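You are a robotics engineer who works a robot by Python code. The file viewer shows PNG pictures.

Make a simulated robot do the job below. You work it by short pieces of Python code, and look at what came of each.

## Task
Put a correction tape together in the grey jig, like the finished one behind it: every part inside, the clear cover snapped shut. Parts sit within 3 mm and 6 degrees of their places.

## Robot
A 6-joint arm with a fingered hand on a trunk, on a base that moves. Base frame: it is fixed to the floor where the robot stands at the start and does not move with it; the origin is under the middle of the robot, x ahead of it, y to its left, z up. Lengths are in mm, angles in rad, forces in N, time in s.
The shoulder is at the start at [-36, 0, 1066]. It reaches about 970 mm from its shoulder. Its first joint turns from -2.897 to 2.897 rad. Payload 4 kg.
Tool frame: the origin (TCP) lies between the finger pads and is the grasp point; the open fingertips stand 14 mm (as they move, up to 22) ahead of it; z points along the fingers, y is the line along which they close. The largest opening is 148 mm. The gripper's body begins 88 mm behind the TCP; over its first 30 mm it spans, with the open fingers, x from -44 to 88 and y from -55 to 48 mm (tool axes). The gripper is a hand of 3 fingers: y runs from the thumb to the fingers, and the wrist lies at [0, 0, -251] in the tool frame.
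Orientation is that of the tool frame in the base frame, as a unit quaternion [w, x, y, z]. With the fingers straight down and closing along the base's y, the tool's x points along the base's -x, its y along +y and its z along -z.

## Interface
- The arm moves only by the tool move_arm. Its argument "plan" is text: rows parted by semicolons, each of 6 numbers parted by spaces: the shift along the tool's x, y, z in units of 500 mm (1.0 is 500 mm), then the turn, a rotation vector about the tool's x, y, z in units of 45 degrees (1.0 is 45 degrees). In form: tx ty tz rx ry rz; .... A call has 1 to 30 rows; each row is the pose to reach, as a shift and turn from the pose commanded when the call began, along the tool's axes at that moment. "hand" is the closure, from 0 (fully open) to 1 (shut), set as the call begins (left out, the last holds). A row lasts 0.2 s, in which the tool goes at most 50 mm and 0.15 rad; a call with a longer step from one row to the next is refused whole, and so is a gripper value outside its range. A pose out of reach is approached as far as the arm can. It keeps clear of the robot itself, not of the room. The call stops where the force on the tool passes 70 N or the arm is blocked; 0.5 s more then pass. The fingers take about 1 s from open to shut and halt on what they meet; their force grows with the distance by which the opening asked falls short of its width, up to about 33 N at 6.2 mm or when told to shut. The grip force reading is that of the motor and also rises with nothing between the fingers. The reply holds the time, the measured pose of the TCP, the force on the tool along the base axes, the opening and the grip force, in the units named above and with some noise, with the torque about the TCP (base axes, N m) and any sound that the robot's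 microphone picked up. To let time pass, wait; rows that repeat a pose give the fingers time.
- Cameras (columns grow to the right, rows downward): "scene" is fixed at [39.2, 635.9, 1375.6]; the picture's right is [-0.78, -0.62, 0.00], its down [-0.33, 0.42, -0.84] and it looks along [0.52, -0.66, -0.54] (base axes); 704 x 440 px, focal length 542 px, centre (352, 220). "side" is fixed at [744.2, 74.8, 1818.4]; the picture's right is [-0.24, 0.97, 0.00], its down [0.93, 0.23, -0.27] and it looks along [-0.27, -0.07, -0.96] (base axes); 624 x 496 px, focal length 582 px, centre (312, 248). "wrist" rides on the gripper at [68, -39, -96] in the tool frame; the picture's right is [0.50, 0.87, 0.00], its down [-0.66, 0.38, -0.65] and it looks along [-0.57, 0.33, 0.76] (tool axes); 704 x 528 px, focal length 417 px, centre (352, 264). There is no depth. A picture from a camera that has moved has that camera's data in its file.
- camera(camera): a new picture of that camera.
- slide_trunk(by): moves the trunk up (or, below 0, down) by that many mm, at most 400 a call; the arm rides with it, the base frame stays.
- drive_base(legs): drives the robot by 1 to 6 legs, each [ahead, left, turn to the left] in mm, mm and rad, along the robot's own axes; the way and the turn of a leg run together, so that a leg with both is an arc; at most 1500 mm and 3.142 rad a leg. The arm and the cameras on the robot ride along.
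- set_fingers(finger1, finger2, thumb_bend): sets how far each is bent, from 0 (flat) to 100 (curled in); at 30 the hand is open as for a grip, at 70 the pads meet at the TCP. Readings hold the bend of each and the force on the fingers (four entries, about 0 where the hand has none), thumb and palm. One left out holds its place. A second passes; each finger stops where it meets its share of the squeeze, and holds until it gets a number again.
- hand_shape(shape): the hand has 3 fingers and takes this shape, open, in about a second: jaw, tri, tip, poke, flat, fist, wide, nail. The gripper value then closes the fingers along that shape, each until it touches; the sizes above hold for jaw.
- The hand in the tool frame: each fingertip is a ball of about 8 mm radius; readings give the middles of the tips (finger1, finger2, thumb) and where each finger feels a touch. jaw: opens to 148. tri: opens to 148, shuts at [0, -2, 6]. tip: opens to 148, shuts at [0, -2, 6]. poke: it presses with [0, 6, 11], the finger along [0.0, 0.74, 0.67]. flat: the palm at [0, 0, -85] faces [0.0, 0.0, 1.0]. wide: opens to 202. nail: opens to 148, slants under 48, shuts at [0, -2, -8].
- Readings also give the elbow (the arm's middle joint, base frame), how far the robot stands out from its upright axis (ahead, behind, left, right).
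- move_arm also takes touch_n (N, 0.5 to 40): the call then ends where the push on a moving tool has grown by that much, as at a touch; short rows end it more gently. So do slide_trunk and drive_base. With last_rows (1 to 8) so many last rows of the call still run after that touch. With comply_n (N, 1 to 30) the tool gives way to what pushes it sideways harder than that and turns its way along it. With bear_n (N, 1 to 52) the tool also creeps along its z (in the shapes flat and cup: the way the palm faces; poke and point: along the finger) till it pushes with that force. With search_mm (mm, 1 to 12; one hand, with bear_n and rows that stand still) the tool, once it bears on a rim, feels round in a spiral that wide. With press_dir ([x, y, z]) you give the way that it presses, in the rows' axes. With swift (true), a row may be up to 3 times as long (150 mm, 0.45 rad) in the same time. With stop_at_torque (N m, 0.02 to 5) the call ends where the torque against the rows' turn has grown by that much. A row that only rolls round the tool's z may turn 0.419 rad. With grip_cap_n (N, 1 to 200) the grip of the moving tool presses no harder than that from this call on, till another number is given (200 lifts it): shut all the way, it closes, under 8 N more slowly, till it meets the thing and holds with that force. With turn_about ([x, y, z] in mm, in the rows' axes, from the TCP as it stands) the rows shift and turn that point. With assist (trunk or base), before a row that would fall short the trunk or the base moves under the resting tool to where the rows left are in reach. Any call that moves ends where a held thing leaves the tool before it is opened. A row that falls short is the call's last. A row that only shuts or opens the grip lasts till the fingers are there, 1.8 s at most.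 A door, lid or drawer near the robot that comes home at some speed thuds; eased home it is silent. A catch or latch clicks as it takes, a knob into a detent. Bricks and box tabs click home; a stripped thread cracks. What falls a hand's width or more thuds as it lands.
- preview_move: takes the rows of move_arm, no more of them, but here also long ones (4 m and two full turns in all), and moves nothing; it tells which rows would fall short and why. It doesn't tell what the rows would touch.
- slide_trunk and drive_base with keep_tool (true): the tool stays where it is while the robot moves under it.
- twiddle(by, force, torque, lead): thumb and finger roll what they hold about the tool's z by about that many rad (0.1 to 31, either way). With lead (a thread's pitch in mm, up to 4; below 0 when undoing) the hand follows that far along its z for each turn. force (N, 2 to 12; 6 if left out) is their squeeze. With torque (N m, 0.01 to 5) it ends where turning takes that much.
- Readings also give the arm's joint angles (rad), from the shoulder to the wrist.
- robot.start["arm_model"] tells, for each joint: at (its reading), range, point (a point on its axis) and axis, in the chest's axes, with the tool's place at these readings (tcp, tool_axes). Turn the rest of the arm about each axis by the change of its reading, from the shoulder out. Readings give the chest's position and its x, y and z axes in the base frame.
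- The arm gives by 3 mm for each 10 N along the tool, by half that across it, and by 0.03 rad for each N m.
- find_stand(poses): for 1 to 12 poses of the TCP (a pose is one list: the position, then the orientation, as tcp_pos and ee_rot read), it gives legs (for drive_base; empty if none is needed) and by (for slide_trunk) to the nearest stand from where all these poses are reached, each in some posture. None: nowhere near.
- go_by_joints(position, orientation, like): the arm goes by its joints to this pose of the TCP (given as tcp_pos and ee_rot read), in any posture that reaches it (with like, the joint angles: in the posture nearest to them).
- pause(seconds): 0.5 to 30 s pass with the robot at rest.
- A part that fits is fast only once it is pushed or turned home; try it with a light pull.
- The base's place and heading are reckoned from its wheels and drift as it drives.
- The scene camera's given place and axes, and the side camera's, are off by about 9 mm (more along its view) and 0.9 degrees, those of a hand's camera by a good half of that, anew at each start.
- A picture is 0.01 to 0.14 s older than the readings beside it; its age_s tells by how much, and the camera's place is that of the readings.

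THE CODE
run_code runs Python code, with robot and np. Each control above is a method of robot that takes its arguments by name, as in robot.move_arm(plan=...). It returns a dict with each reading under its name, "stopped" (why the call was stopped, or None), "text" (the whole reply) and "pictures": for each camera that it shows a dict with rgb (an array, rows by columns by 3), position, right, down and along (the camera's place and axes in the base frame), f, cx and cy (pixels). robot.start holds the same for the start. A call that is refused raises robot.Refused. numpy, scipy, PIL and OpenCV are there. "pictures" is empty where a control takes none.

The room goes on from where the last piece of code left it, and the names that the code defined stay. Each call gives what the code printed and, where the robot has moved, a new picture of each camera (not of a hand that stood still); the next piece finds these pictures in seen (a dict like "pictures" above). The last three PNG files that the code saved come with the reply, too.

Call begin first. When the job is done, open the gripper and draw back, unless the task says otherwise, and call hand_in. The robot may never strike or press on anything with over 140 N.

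Request:
begin()

```text
The code runs in /workdir/runs/start0.
time_s: 0.0
tcp_pos: [286.6, -288.9, 996.3]
ee_rot: [-0.001, 0.0, 1.0, 0.0]
ft_force: [0.0, 0.7, -0.1]
torque: [-0.01, 0.01, 0.04]
gripper_width: 148.1
gripper_force: 0.0
shape: jaw
bend: [30.0, 30.0, 30.0]
finger forces: [0.1, 0.0, 0.0, 0.0, 0.0, 0.1]
fingertips: [[71.3, 40.8, 6.1], [-71.1, 41.1, 5.8], [0.5, -82.1, 6.7]]
joint angles: [0.787, 0.127, 0.0, 1.944, 0.15, 0.953, -2.438]
elbow: [84.3, -60.0, 1416.8]
trunk travel left (down, up): [-218.0, 99.0]
robot x, y, heading: [-3.0, -3.1, 0.003]
stands out: [370.0, 304.0, 354.0, 379.0]
chest position: [-65.4, -0.5, 1070.1]
chest axes: [[0.9852, 0.0, -0.1717], [0.0, 1.0, 0.0], [0.1717, 0.0, 0.9852]]
at 0 s; pictures: scene, wrist, side
```

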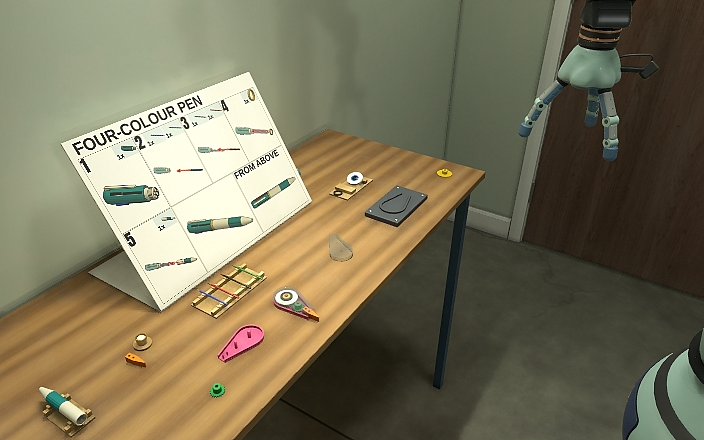

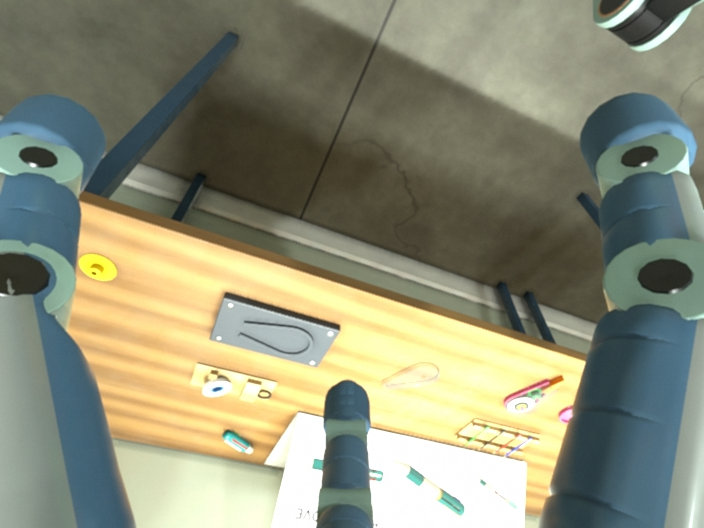

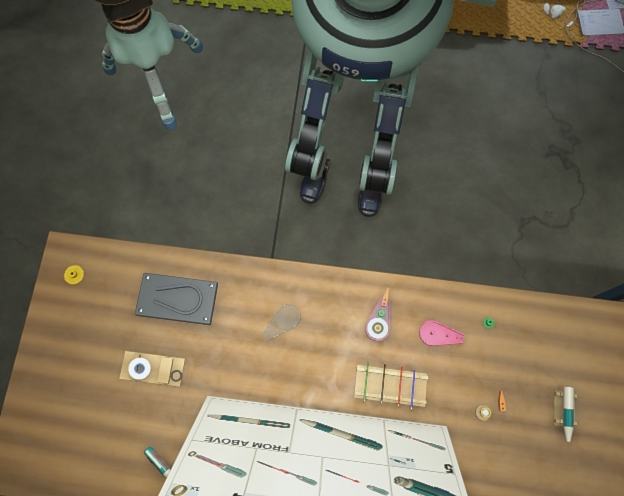

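```python
from PIL import Image
import cv2, json
print(robot.start.keys())
P=robot.start['pictures']
for k,v in P.items():
    print(k,{a:b for a,b in v.items() if a!='rgb'})
print(robot.start['arm_model'])
def crop(p,box,s,name):
    im=Image.fromarray(p['rgb']).crop(box); im=im.resize((im.width*s,im.height*s),Image.BICUBIC); im.save(name)
crop(P['side'],(30,230,330,490),4,'a.png')
crop(P['side'],(320,250,620,490),4,'b.png')
crop(P['scene'],(20,140,490,440),3,'c.png')
```

```text
dict_keys(['stopped', 'text', 'time_s', 'tcp_pos', 'ee_rot', 'ft_force', 'torque', 'gripper_width', 'gripper_force', 'shape', 'bend', 'finger forces', 'fingertips', 'joint angles', 'elbow', 'trunk travel left (down, up)', 'robot x, y, heading', 'stands out', 'chest position', 'chest axes', 'pictures', 'arm_model'])
scene {'position': array([  39.2,  635.9, 1375.6]), 'right': array([-0.784 , -0.6207,  0.    ]), 'down': array([-0.3333,  0.421 , -0.8436]), 'along': array([ 0.5236, -0.6614, -0.537 ]), 'f': 541.7, 'cx': 352.0, 'cy': 220.0, 'age_s': 0.093}
wrist {'position': array([ 219.9, -326.4, 1091.3]), 'right': array([-4.995e-01,  8.663e-01,  7.000e-04]), 'down': array([0.6549, 0.3771, 0.6549]), 'along': array([ 0.567 ,  0.3276, -0.7557]), 'f': 416.6, 'cx': 352.0, 'cy': 264.0, 'age_s': 0.104}
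side {'position': array([ 744.2,   74.8, 1818.4]), 'right': array([-0.2414,  0.9704,  0.    ]), 'down': array([ 0.9333,  0.2322, -0.2741]), 'along': array([-0.266 , -0.0662, -0.9617]), 'f': 582.3, 'cx': 312.0, 'cy': 248.0, 'age_s': 0.117}
{'at': [0.78749, 0.12671, 0.0, 1.94482, 0.14992, 0.95295, -2.43805], 'range': [[-2.86234, 2.86234], [-1.46608, 2.05949], [0.0, 0.0], [0.03491, 2.56563], [-2.86234, 2.86234], [-2.00713, 2.00713], [-3.00197, 3.00197]], 'point': [[30.0, 0.0, -167.5], [30.0, 0.0, 0.0], [40.0, -10.1, 111.4], [90.0, -60.3, 366.6], [171.4, -141.9, 346.8], [316.8, -288.0, 234.0], [328.8, -288.0, 165.1]], 'axis': [[0.0, 0.0, -1.0], [0.7086, 0.7056, 0.0], [0.0, 0.0, 0.0], [0.7086, 0.7056, 0.0], [0.619, -0.6216, -0.4801], [0.7512, 0.6469, 0.131], [0.1718, 0.0, -0.9851]], 'slides': [False, False, False, False, False, False, False], 'tcp': [359.9, -288.0, -12.9], 'tool_axes': [[-0.9851, 0.0, -0.1718], [0.0, 1.0, 0.0], [0.1718, 0.0, -0.9851]]}
at 0 s; pictures: a.png, b.png, c.png
```

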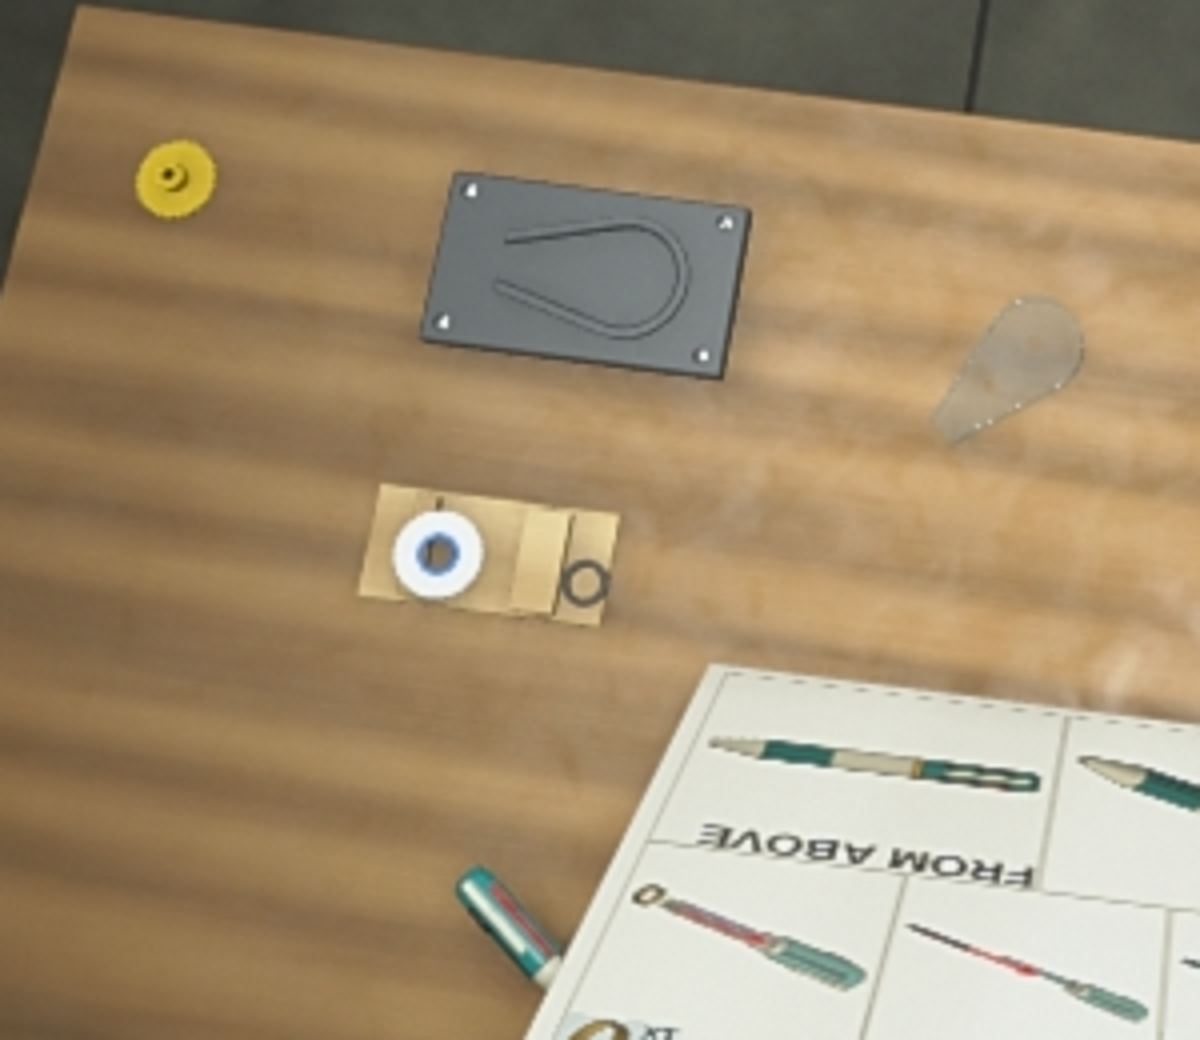

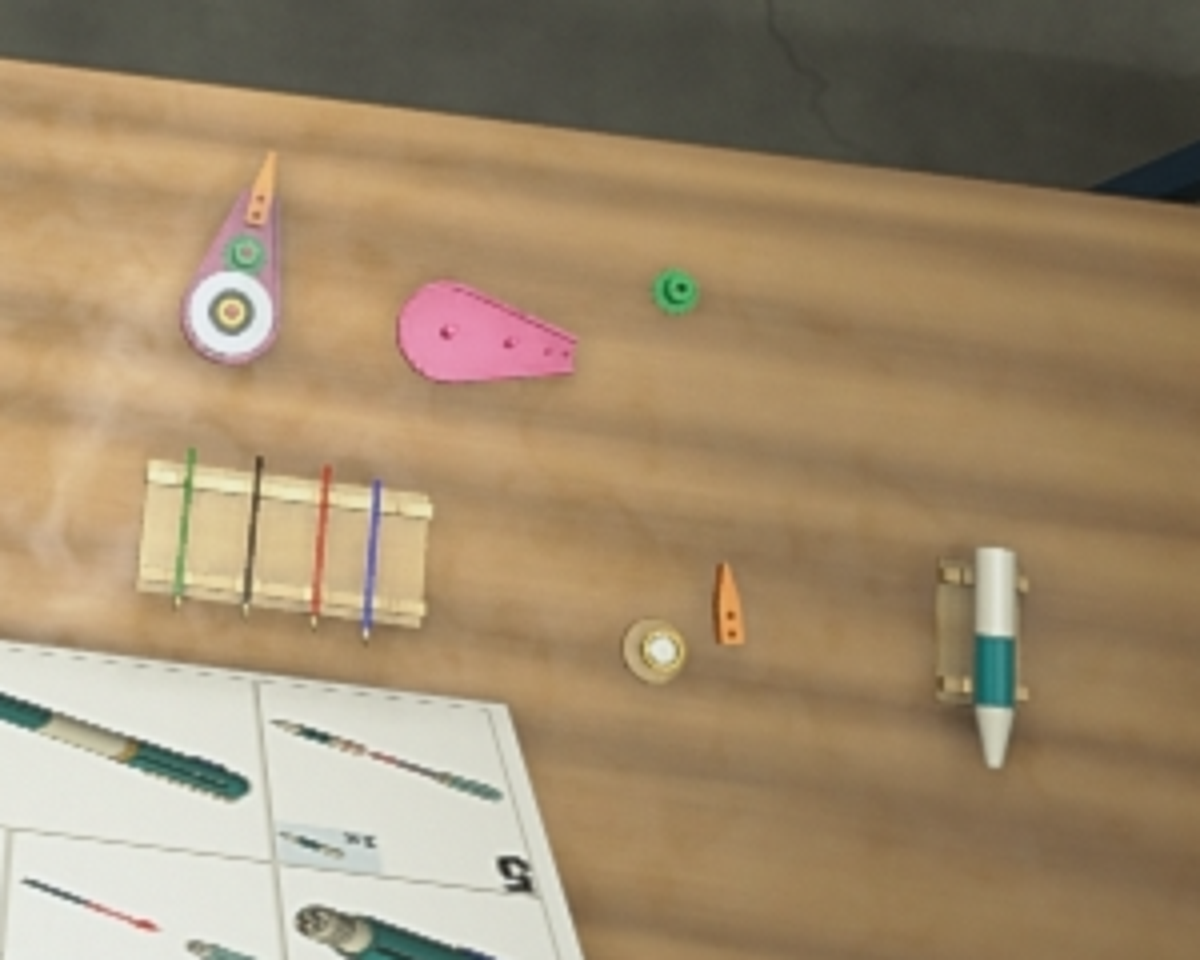

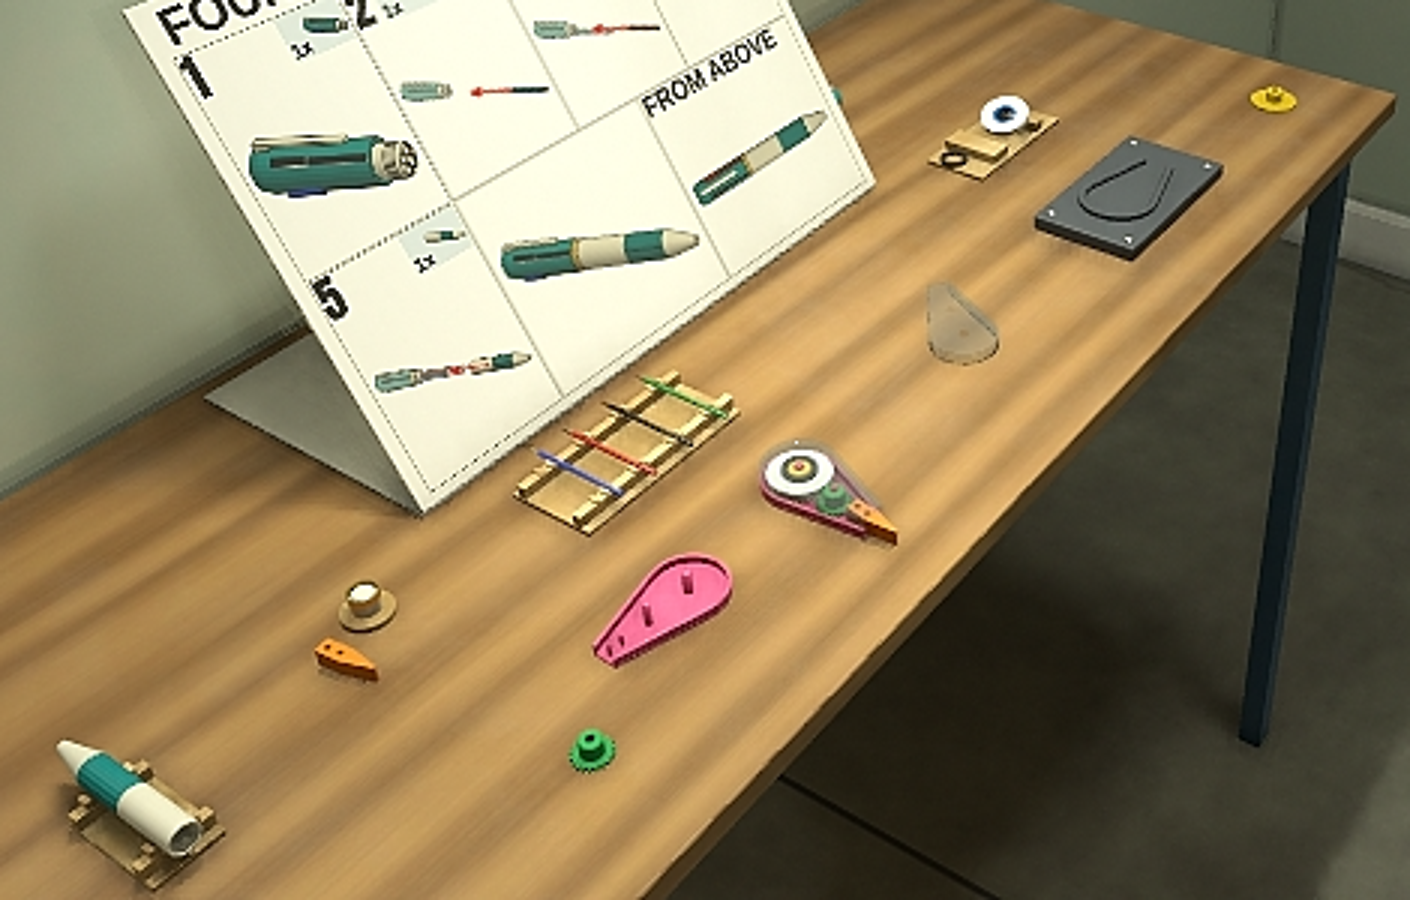

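```python
from scipy.spatial.transform import Rotation as Rot
np.set_printoptions(precision=2,suppress=True,linewidth=150)
def ray(p,u,v):
    d=p['along']+p['right']*(u-p['cx'])/p['f']+p['down']*(v-p['cy'])/p['f']
    return np.array(p['position'],float),d/np.linalg.norm(d)
def tri(obs):
    A=np.zeros((3,3));b=np.zeros(3)
    for p,u,v in obs:
        o,d=ray(p,u,v);M=np.eye(3)-np.outer(d,d);A+=M;b+=M@o
    x=np.linalg.solve(A,b)
    e=[np.linalg.norm(np.cross(x-ray(p,u,v)[0],ray(p,u,v)[1])) for p,u,v in obs]
    return x,np.array(e)
def onz(p,u,v,z):
    o,d=ray(p,u,v);return o+d*(z-o[2])/d[2]
def proj(p,X):
    d=np.array(X,float)-p['position'];z=d@p['along']
    return np.stack([p['cx']+p['f']*(d@p['right'])/z,p['cy']+p['f']*(d@p['down'])/z],-1)
pts={'yellow':((30+176/4,230+179/4),(20+1273/3,140+99/3)),
'jig':((30+587/4,230+276/4),(20+1130/3,140+192/3)),
'reel':((30+437/4,230+554/4),(20+1005/3,140+114/3)),
'ring':((30+585/4,230+583/4),(20+954/3,140+159/3)),
'cover':((30+1030/4,230+350/4),(20+962/3,140+335/3)),
'sample':((320+231/4,250+312/4),(20+798/3,140+467/3)),
'shell':((320+447/4,250+332/4),(20+687/3,140+590/3)),
'green':((320+676/4,250+292/4),(20+592/3,140+752/3)),
'tip':((320+731/4,250+615/4),(20+340/3,140+652/3)),
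'corner':((30+78/4,230+7/4),(20+1394/3,140+96/3))}
for k,(a,b) in pts.items():
    print(k,*tri([(P['side'],*a),(P['scene'],*b)]))
for u,v in [(50,232),(330,265),(620,301)]: print(onz(P['side'],u,v,750))
```

```text
yellow [ 601.51 -424.77  757.02] [9.24 9.24]
jig [ 601.57 -220.55  765.13] [7.59 7.59]
reel [ 737.34 -244.78  774.78] [7.99 7.99]
ring [ 734.16 -179.46  765.01] [7.14 7.14]
cover [587.15 -13.14 761.44] [4.99 4.99]
sample [569.45 151.6  771.05] [2.75 2.75]
shell [553.89 250.09 761.19] [1.56 1.56]
green [510.87 348.97 759.1 ] [0.82 0.82]
tip [647.39 391.68 771.6 ] [0.55 0.55]
corner [ 531.62 -503.58  749.86] [9.14 9.14]
[ 539.26 -495.36  750.  ]
[472.93  42.38 750.  ]
[409.88 581.81 750.  ]
at 0 s; pictures: none, as the robot has not moved
```

```python
R0=np.diag([-1.,1,-1])
def Rz(a): return Rot.from_euler('z',a,degrees=True).as_matrix()
def Rd(psi): return Rz(psi)@R0
def q2R(q): return Rot.from_quat([q[1],q[2],q[3],q[0]]).as_matrix()
def R2q(R):
    q=Rot.from_matrix(R).as_quat(); return [float(q[3]),float(q[0]),float(q[1]),float(q[2])]
def pose(p,R): return [float(x) for x in p]+R2q(R)
W={'yellow':(601,-425),'jig':(601,-220),'reel':(737,-245),'ring':(734,-180),'cover':(587,-13),'sample':(569,152),'shell':(554,250),'green':(511,349),'tip':(647,392)}
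for k,v in W.items():
    r=robot.find_stand(poses=[pose([*v,765],Rd(-90))]); print(k,r['text'])
r=robot.find_stand(poses=[pose([*v,765],Rd(-90)) for v in W.values()]+[pose([601,-220,880],Rd(-90))]); print(r)
```

```text
yellow legs: [[150.0, -150.0, 0.0]]
by: 0.0
jig legs: [[75.0, -75.0, 0.0]]
by: 0.0
reel legs: [[225.0, -75.0, 0.0]]
by: 0.0
ring legs: [[225.0, 0.0, 0.0]]
by: 0.0
cover legs: [[75.0, 0.0, 0.0]]
by: 0.0
sample legs: [[75.0, 0.0, 0.0]]
by: 0.0
shell legs: [[75.0, 0.0, 0.0]]
by: 0.0
green legs: [[75.0, 75.0, 0.0]]
by: 0.0
tip legs: [[225.0, 75.0, 0.0]]
by: 0.0
{'stopped': None, 'text': 'legs: [[300.0, 0.0, 0.0]]\nby: 0.0', 'legs': [[300.0, 0.0, 0.0]], 'by': 0.0, 'pictures': {}}
at 0 s; pictures: scene, wrist, side
```

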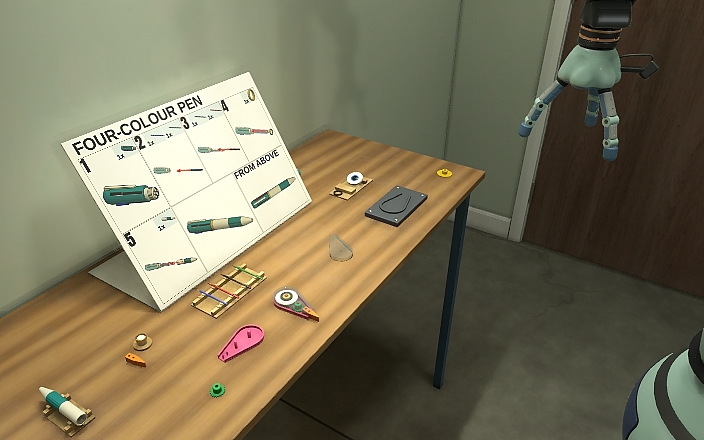

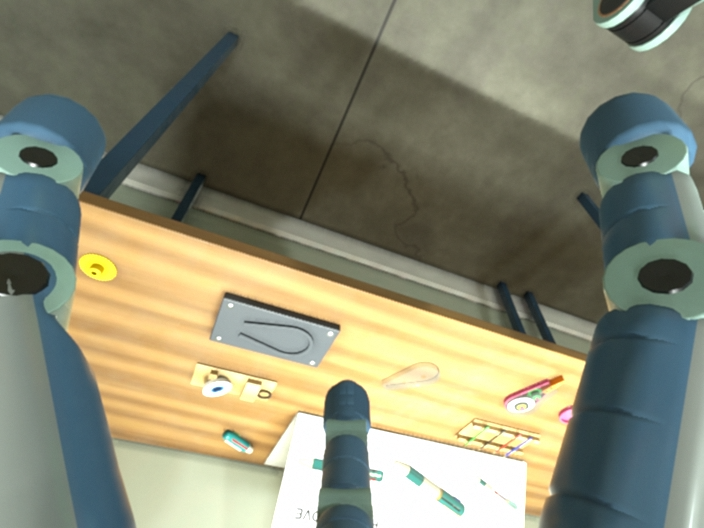

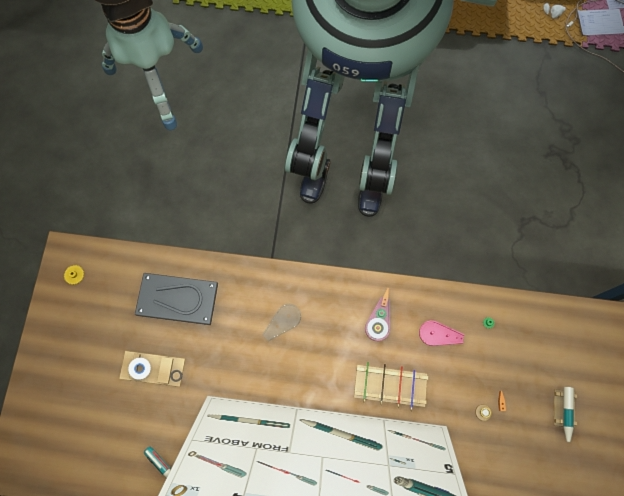

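```python
r=robot.drive_base(legs=[[150,0,0]],touch_n=10); print(r['text'])
```

```text
time_s: 3.7
tcp_pos: [442.4, -287.7, 997.2]
ee_rot: [0.0, -0.002, 1.0, 0.0]
ft_force: [0.2, 1.2, -0.4]
torque: [0.01, -0.02, 0.01]
gripper_width: 148.1
gripper_force: 0.1
shape: jaw
bend: [30.0, 30.0, 30.0]
finger forces: [0.0, 0.0, 0.0, 0.0, 0.0, 0.0]
fingertips: [[71.3, 40.8, 6.1], [-71.1, 41.1, 5.8], [0.5, -82.1, 6.7]]
joint angles: [0.787, 0.127, 0.0, 1.944, 0.15, 0.953, -2.438]
elbow: [237.9, -61.8, 1416.3]
trunk travel left (down, up): [-218.0, 99.0]
robot x, y, heading: [156.2, 2.2, 0.002]
stands out: [370.0, 305.0, 354.0, 379.0]
chest position: [90.3, -0.8, 1071.0]
chest axes: [[0.9852, 0.0026, -0.1714], [-0.0027, 1.0, 0.0], [0.1714, 0.0005, 0.9852]]
at 4 s; pictures: scene, wrist, side
```

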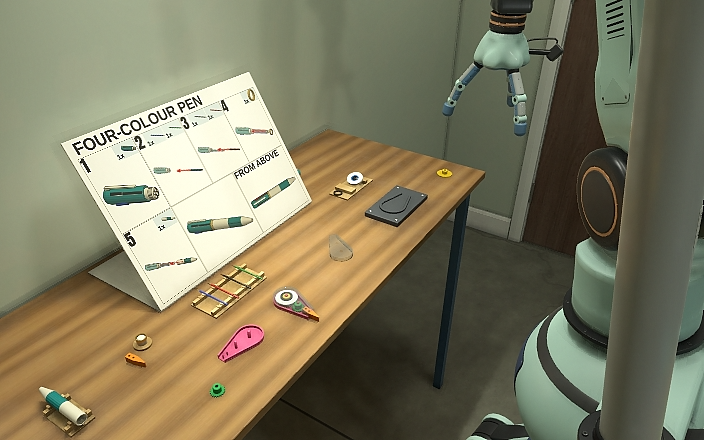

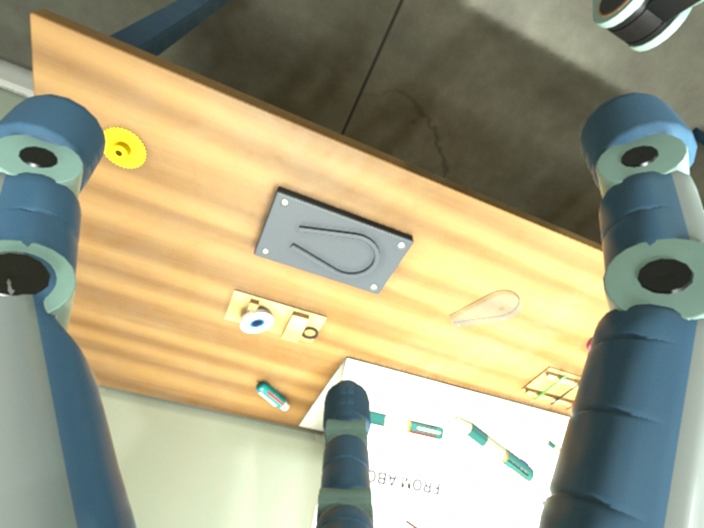

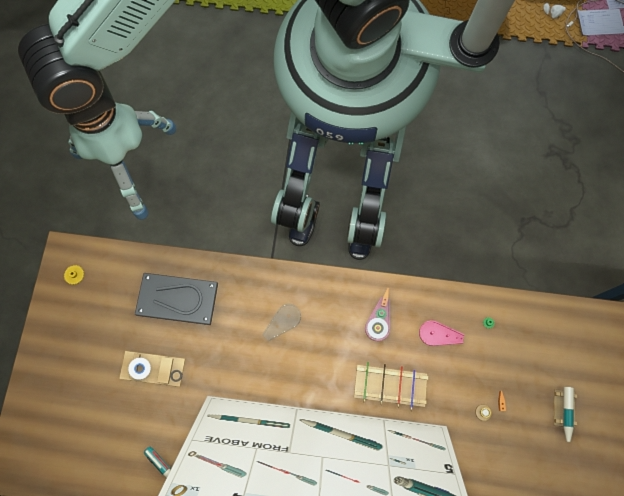

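```python
r=robot.drive_base(legs=[[85,0,0]],touch_n=10); print(r['text'])
S={'p':np.array(r['tcp_pos']),'R':q2R(r['ee_rot']),'r':r}
def sync(r):
    S['r']=r; S['p']=np.array(r['tcp_pos'],float); S['R']=q2R(r['ee_rot'])
def brief(r):
    R=q2R(r['ee_rot']); M=R@R0.T; e=Rot.from_matrix(M).as_euler('ZYX',degrees=True)
    snd=[l for l in r['text'].split('\n') if any(w in l.lower() for w in ('sound','click','thud','short','stop','felt','touch','heard'))]
    print('t',r['time_s'],'p',r['tcp_pos'],'ypr',e.round(1),'F',r['ft_force'],'w',r['gripper_width'],'gf',r['gripper_force'],'ff',r['finger forces'],'stop',r['stopped'],snd)
def rows_to(p,R,step=40,astep=0.13,p0=None,Rs=None):
    p0=S['p'] if p0 is None else p0; Rs=S['R'] if Rs is None else Rs
    d=Rs.T@(np.array(p,float)-p0); rv=Rot.from_matrix(Rs.T@R).as_rotvec()
    n=max(1,int(np.ceil(max(np.linalg.norm(d)/step,np.linalg.norm(rv)/astep))))
    return [np.r_[d*(i+1)/n/500,rv*(i+1)/n/(np.pi/4)] for i in range(n)]
def fmt(rows): return '; '.join(' '.join('%.6f'%x for x in r) for r in rows)
def go(p,R=None,step=40,astep=0.13,hold=0,quiet=False,**kw):
    R=S['R'] if R is None else R; p=np.array(p,float)
    while True:
        rows=rows_to(p,R,step,astep); last=len(rows)+hold<=30
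        rr=rows+[rows[-1]]*hold if last else rows[:min(25,len(rows)-1)]
        r=robot.move_arm(plan=fmt(rr),**kw); S['r']=r
        err=np.linalg.norm(np.array(r['tcp_pos'])-(S['p']+S['R']@rr[-1][:3]*500))
        if r['stopped'] or err>6 or kw.get('bear_n') or kw.get('comply_n'):
            sync(r); 
            if not kw.get('bear_n'): print('!! ended off target by %.1f'%err)
            break
        S['p']=S['p']+S['R']@rr[-1][:3]*500; S['R']=S['R']@Rot.from_rotvec(rr[-1][3:]*np.pi/4).as_matrix()
        if last: break
    if not quiet: brief(r)
    return r
def prev(p,R):
    print(robot.preview_move(plan=fmt(rows_to(p,R,200,0.5)))['text'])
for k,v in W.items():
    print(k,end=': '); prev([*v,770],Rd(-60))
```

```text
time_s: 6.0
tcp_pos: [527.5, -288.4, 997.0]
ee_rot: [-0.001, 0.0, 1.0, 0.0]
ft_force: [-0.3, -0.4, 0.8]
torque: [-0.01, -0.03, -0.01]
gripper_width: 148.1
gripper_force: 0.0
shape: jaw
bend: [30.0, 30.0, 30.0]
finger forces: [0.1, 0.0, 0.0, 0.0, 0.0, 0.0]
fingertips: [[71.3, 40.8, 6.1], [-71.1, 41.1, 5.8], [0.5, -82.1, 6.7]]
joint angles: [0.787, 0.127, 0.0, 1.944, 0.15, 0.953, -2.438]
elbow: [328.6, -60.7, 1416.9]
trunk travel left (down, up): [-218.0, 99.0]
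robot x, y, heading: [238.0, -1.3, -0.002]
stands out: [370.0, 305.0, 354.0, 379.0]
chest position: [174.2, 0.1, 1070.7]
chest axes: [[0.9852, 0.0002, -0.1714], [-0.0002, 1.0, 0.0], [0.1714, 0.0, 0.9852]]
yellow: every row is in reach
fingertips at the last pose, as now bent (base frame): [[601.0, -343.0, 764.0], [672.0, -466.0, 764.0], [530.0, -466.0, 764.0]]
jig: every row is in reach
fingertips at the last pose, as now bent (base frame): [[601.0, -138.0, 764.0], [672.0, -261.0, 764.0], [530.0, -261.0, 764.0]]
reel: every row is in reach
fingertips at the last pose, as now bent (base frame): [[737.0, -163.0, 764.0], [808.0, -286.0, 764.0], [666.0, -286.0, 764.0]]
ring: every row is in reach
fingertips at the last pose, as now bent (base frame): [[734.0, -98.0, 764.0], [805.0, -221.0, 764.0], [663.0, -221.0, 764.0]]
cover: every row is in reach
fingertips at the last pose, as now bent (base frame): [[587.0, 69.0, 764.0], [658.0, -54.0, 764.0], [516.0, -54.0, 764.0]]
sample: every row is in reach
fingertips at the last pose, as now bent (base frame): [[569.0, 234.0, 764.0], [640.0, 111.0, 764.0], [498.0, 111.0, 764.0]]
shell: every row is in reach
fingertips at the last pose, as now bent (base frame): [[554.0, 332.0, 764.0], [625.0, 209.0, 764.0], [483.0, 209.0, 764.0]]
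green: every row is in reach
fingertips at the last pose, as now bent (base frame): [[511.0, 431.0, 764.0], [582.0, 308.0, 764.0], [440.0, 308.0, 763.0]]
tip: every row is in reach
fingertips at the last pose, as now bent (base frame): [[647.0, 474.0, 764.0], [718.0, 351.0, 764.0], [576.0, 351.0, 764.0]]
at 6 s; pictures: scene, wrist, side
```

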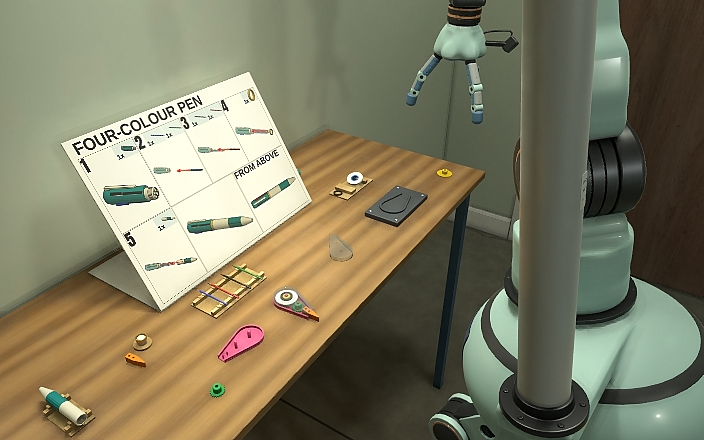

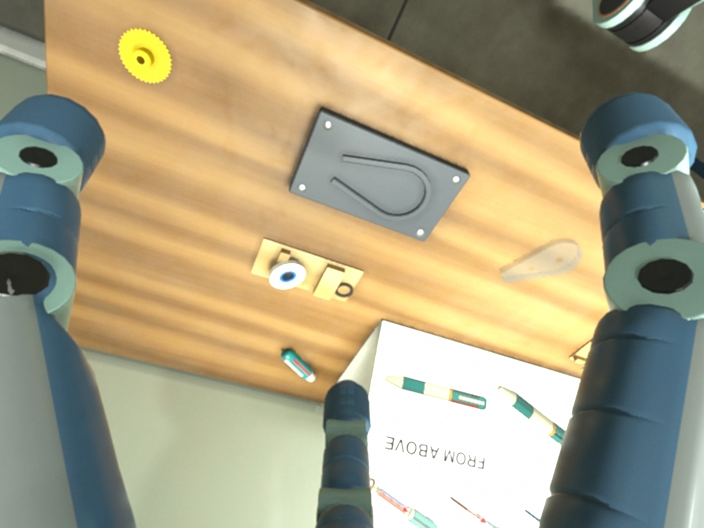

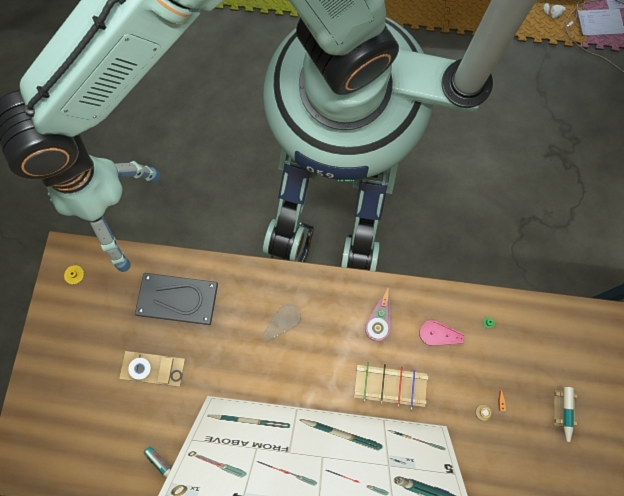

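```python
CD=np.array([-0.567,0.3276,0.7557])
V={}
def snap(name,n=1):
    ims=[];ps=[];qs=[];rr=None
    for i in range(n):
        rr=robot.camera(camera='wrist'); p=rr['pictures']['wrist']; ims.append(p['rgb'].astype(float))
        if 'tcp_pos' in rr: ps.append(rr['tcp_pos']);qs.append(rr['ee_rot'])
    p=dict(p); p['rgb']=np.clip(np.mean(ims,0),0,255).astype(np.uint8)
    p['cmd_p']=S['p'].copy();p['cmd_R']=S['R'].copy();p['ps']=ps;p['qs']=qs;p['reply']={k:v for k,v in rr.items() if k!='pictures'}; p['last']={k:v for k,v in S['r'].items() if k!='pictures'}
    V[name]=p; return p
def look(X,psi,h,name,R=None,n=2):
    R=Rd(psi) if R is None else R
    go(np.array(X,float)-R@CD*h/0.7557,R,hold=2); return snap(name,n)
def save(p,name,s=2,box=None):
    im=Image.fromarray(p['rgb']); 
    if box: im=im.crop(box)
    im.resize((int(im.width*s),int(im.height*s)),Image.BICUBIC).save(name)
p=look([601,-220,765],0,70,'jig0')
print(p['reply']); print(p['position'],p['ps'])
save(p,'a.png')
```

```text
t 7.6 p [547.0, -250.3, 834.6] ypr [0.  0.1 0. ] F [-0.4, -0.4, -0.1] w 148.1 gf 0.0 ff [0.1, 0.1, 0.0, 0.0, 0.1, 0.1] stop None []
{'stopped': None, 'text': 'taken', 'taken': ''}
[ 479.5 -289.7  929.7] []
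at 8 s; pictures: scene, wrist, side, a.png
```

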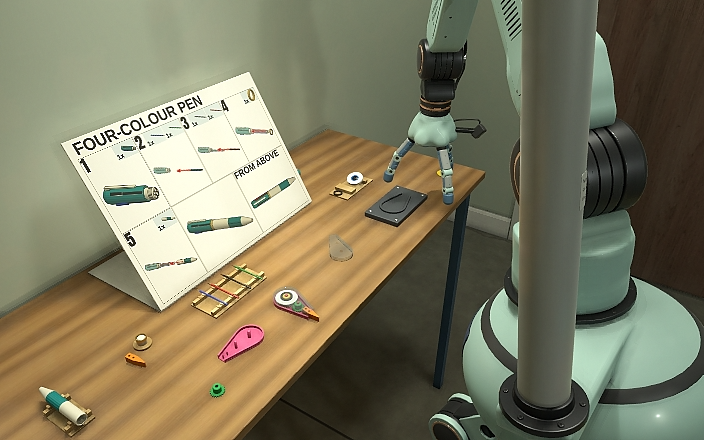

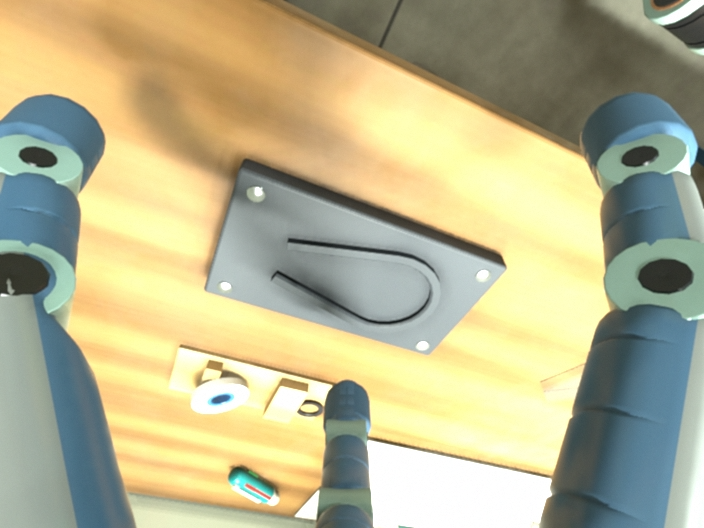

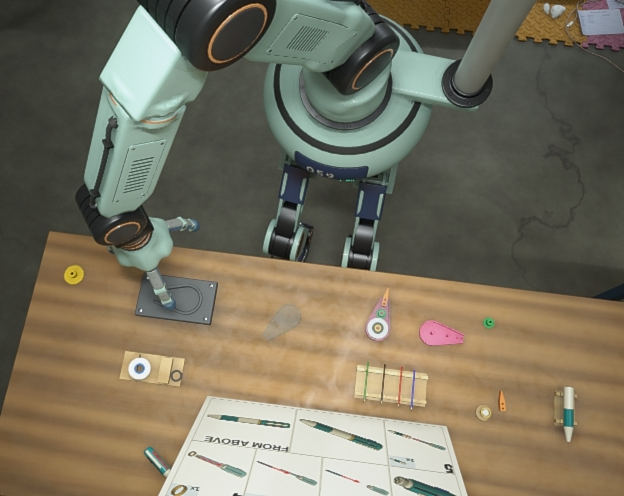

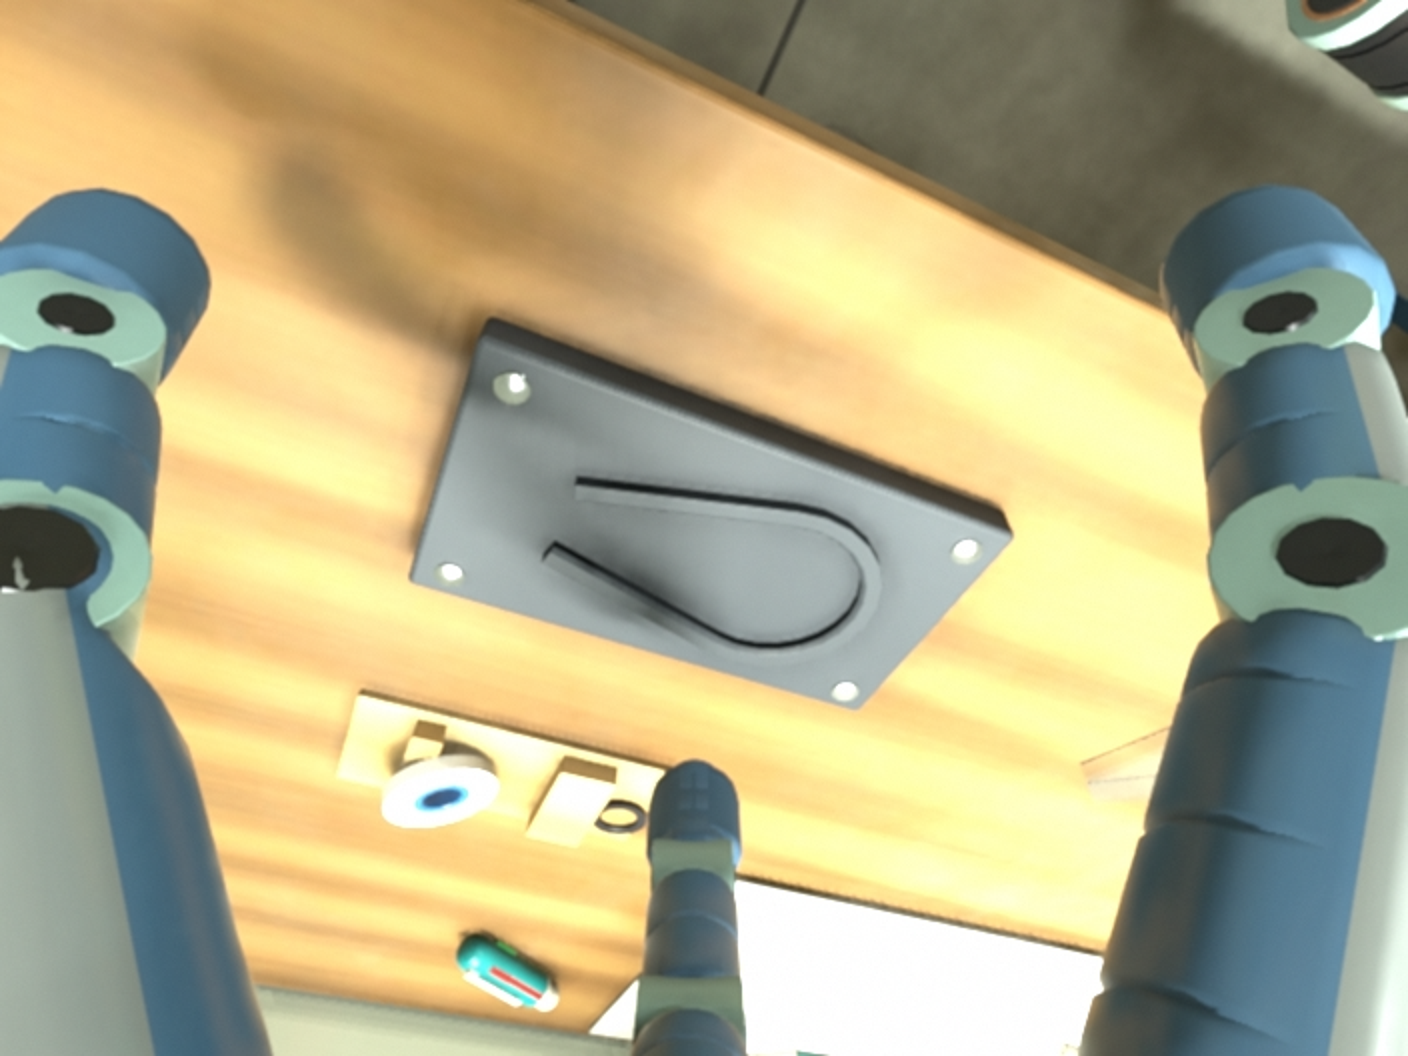

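```python
def snap(name,n=2):
    L=[robot.camera(camera='wrist')['pictures']['wrist'] for i in range(n)]
    p=dict(L[-1]); p['rgb']=np.clip(np.mean([l['rgb'].astype(float) for l in L],0),0,255).astype(np.uint8)
    for k in ('position','right','down','along'): p[k]=np.mean([l[k] for l in L],0)
    p['allpos']=np.array([l['position'] for l in L])
    p['cmd_p']=S['p'].copy();p['cmd_R']=S['R'].copy(); p['last']={k:v for k,v in S['r'].items() if k!='pictures'}
    V[name]=p; return p
p=snap('jig0',5); print(p['allpos'],S['p'])
p=look([601,-220,765],-60,50,'jig1',n=3); save(p,'a.png')
p=look([601,-220,765],-120,50,'jig2',n=3); save(p,'b.png')
p=look([601,-220,765],-180,50,'jig3',n=3); save(p,'c.png')
print(S['r']['joint angles'])
```

```text
[[ 479.5 -289.7  929.7]
 [ 479.5 -289.7  929.7]
 [ 479.5 -289.7  929.7]
 [ 479.5 -289.7  929.7]
 [ 479.5 -289.7  929.7]] [ 548.48 -250.35  835.  ]
t 9.8 p [564.9, -198.4, 814.4] ypr [-60.   -0.3  -0.1] F [-0.5, -0.5, 1.2] w 148.1 gf 0.0 ff [0.0, 0.0, 0.0, 0.0, 0.1, 0.0] stop None []
t 12.1 p [601.5, -176.4, 814.1] ypr [-120.3    0.1    0.3] F [0.5, -0.3, 0.1] w 148.1 gf 0.1 ff [0.1, 0.1, 0.0, 0.0, 0.0, 0.0] stop None []
t 14.4 p [638.1, -198.5, 813.9] ypr [179.9  -0.1  -0.1] F [0.3, -0.1, 0.5] w 148.1 gf 0.2 ff [0.0, 0.0, 0.1, 0.1, 0.0, 0.1] stop None []
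[0.435, 0.51, 0.0, 1.913, 0.133, 0.569, 1.031]
at 14 s; pictures: scene, wrist, side, a.png, b.png, c.png
```

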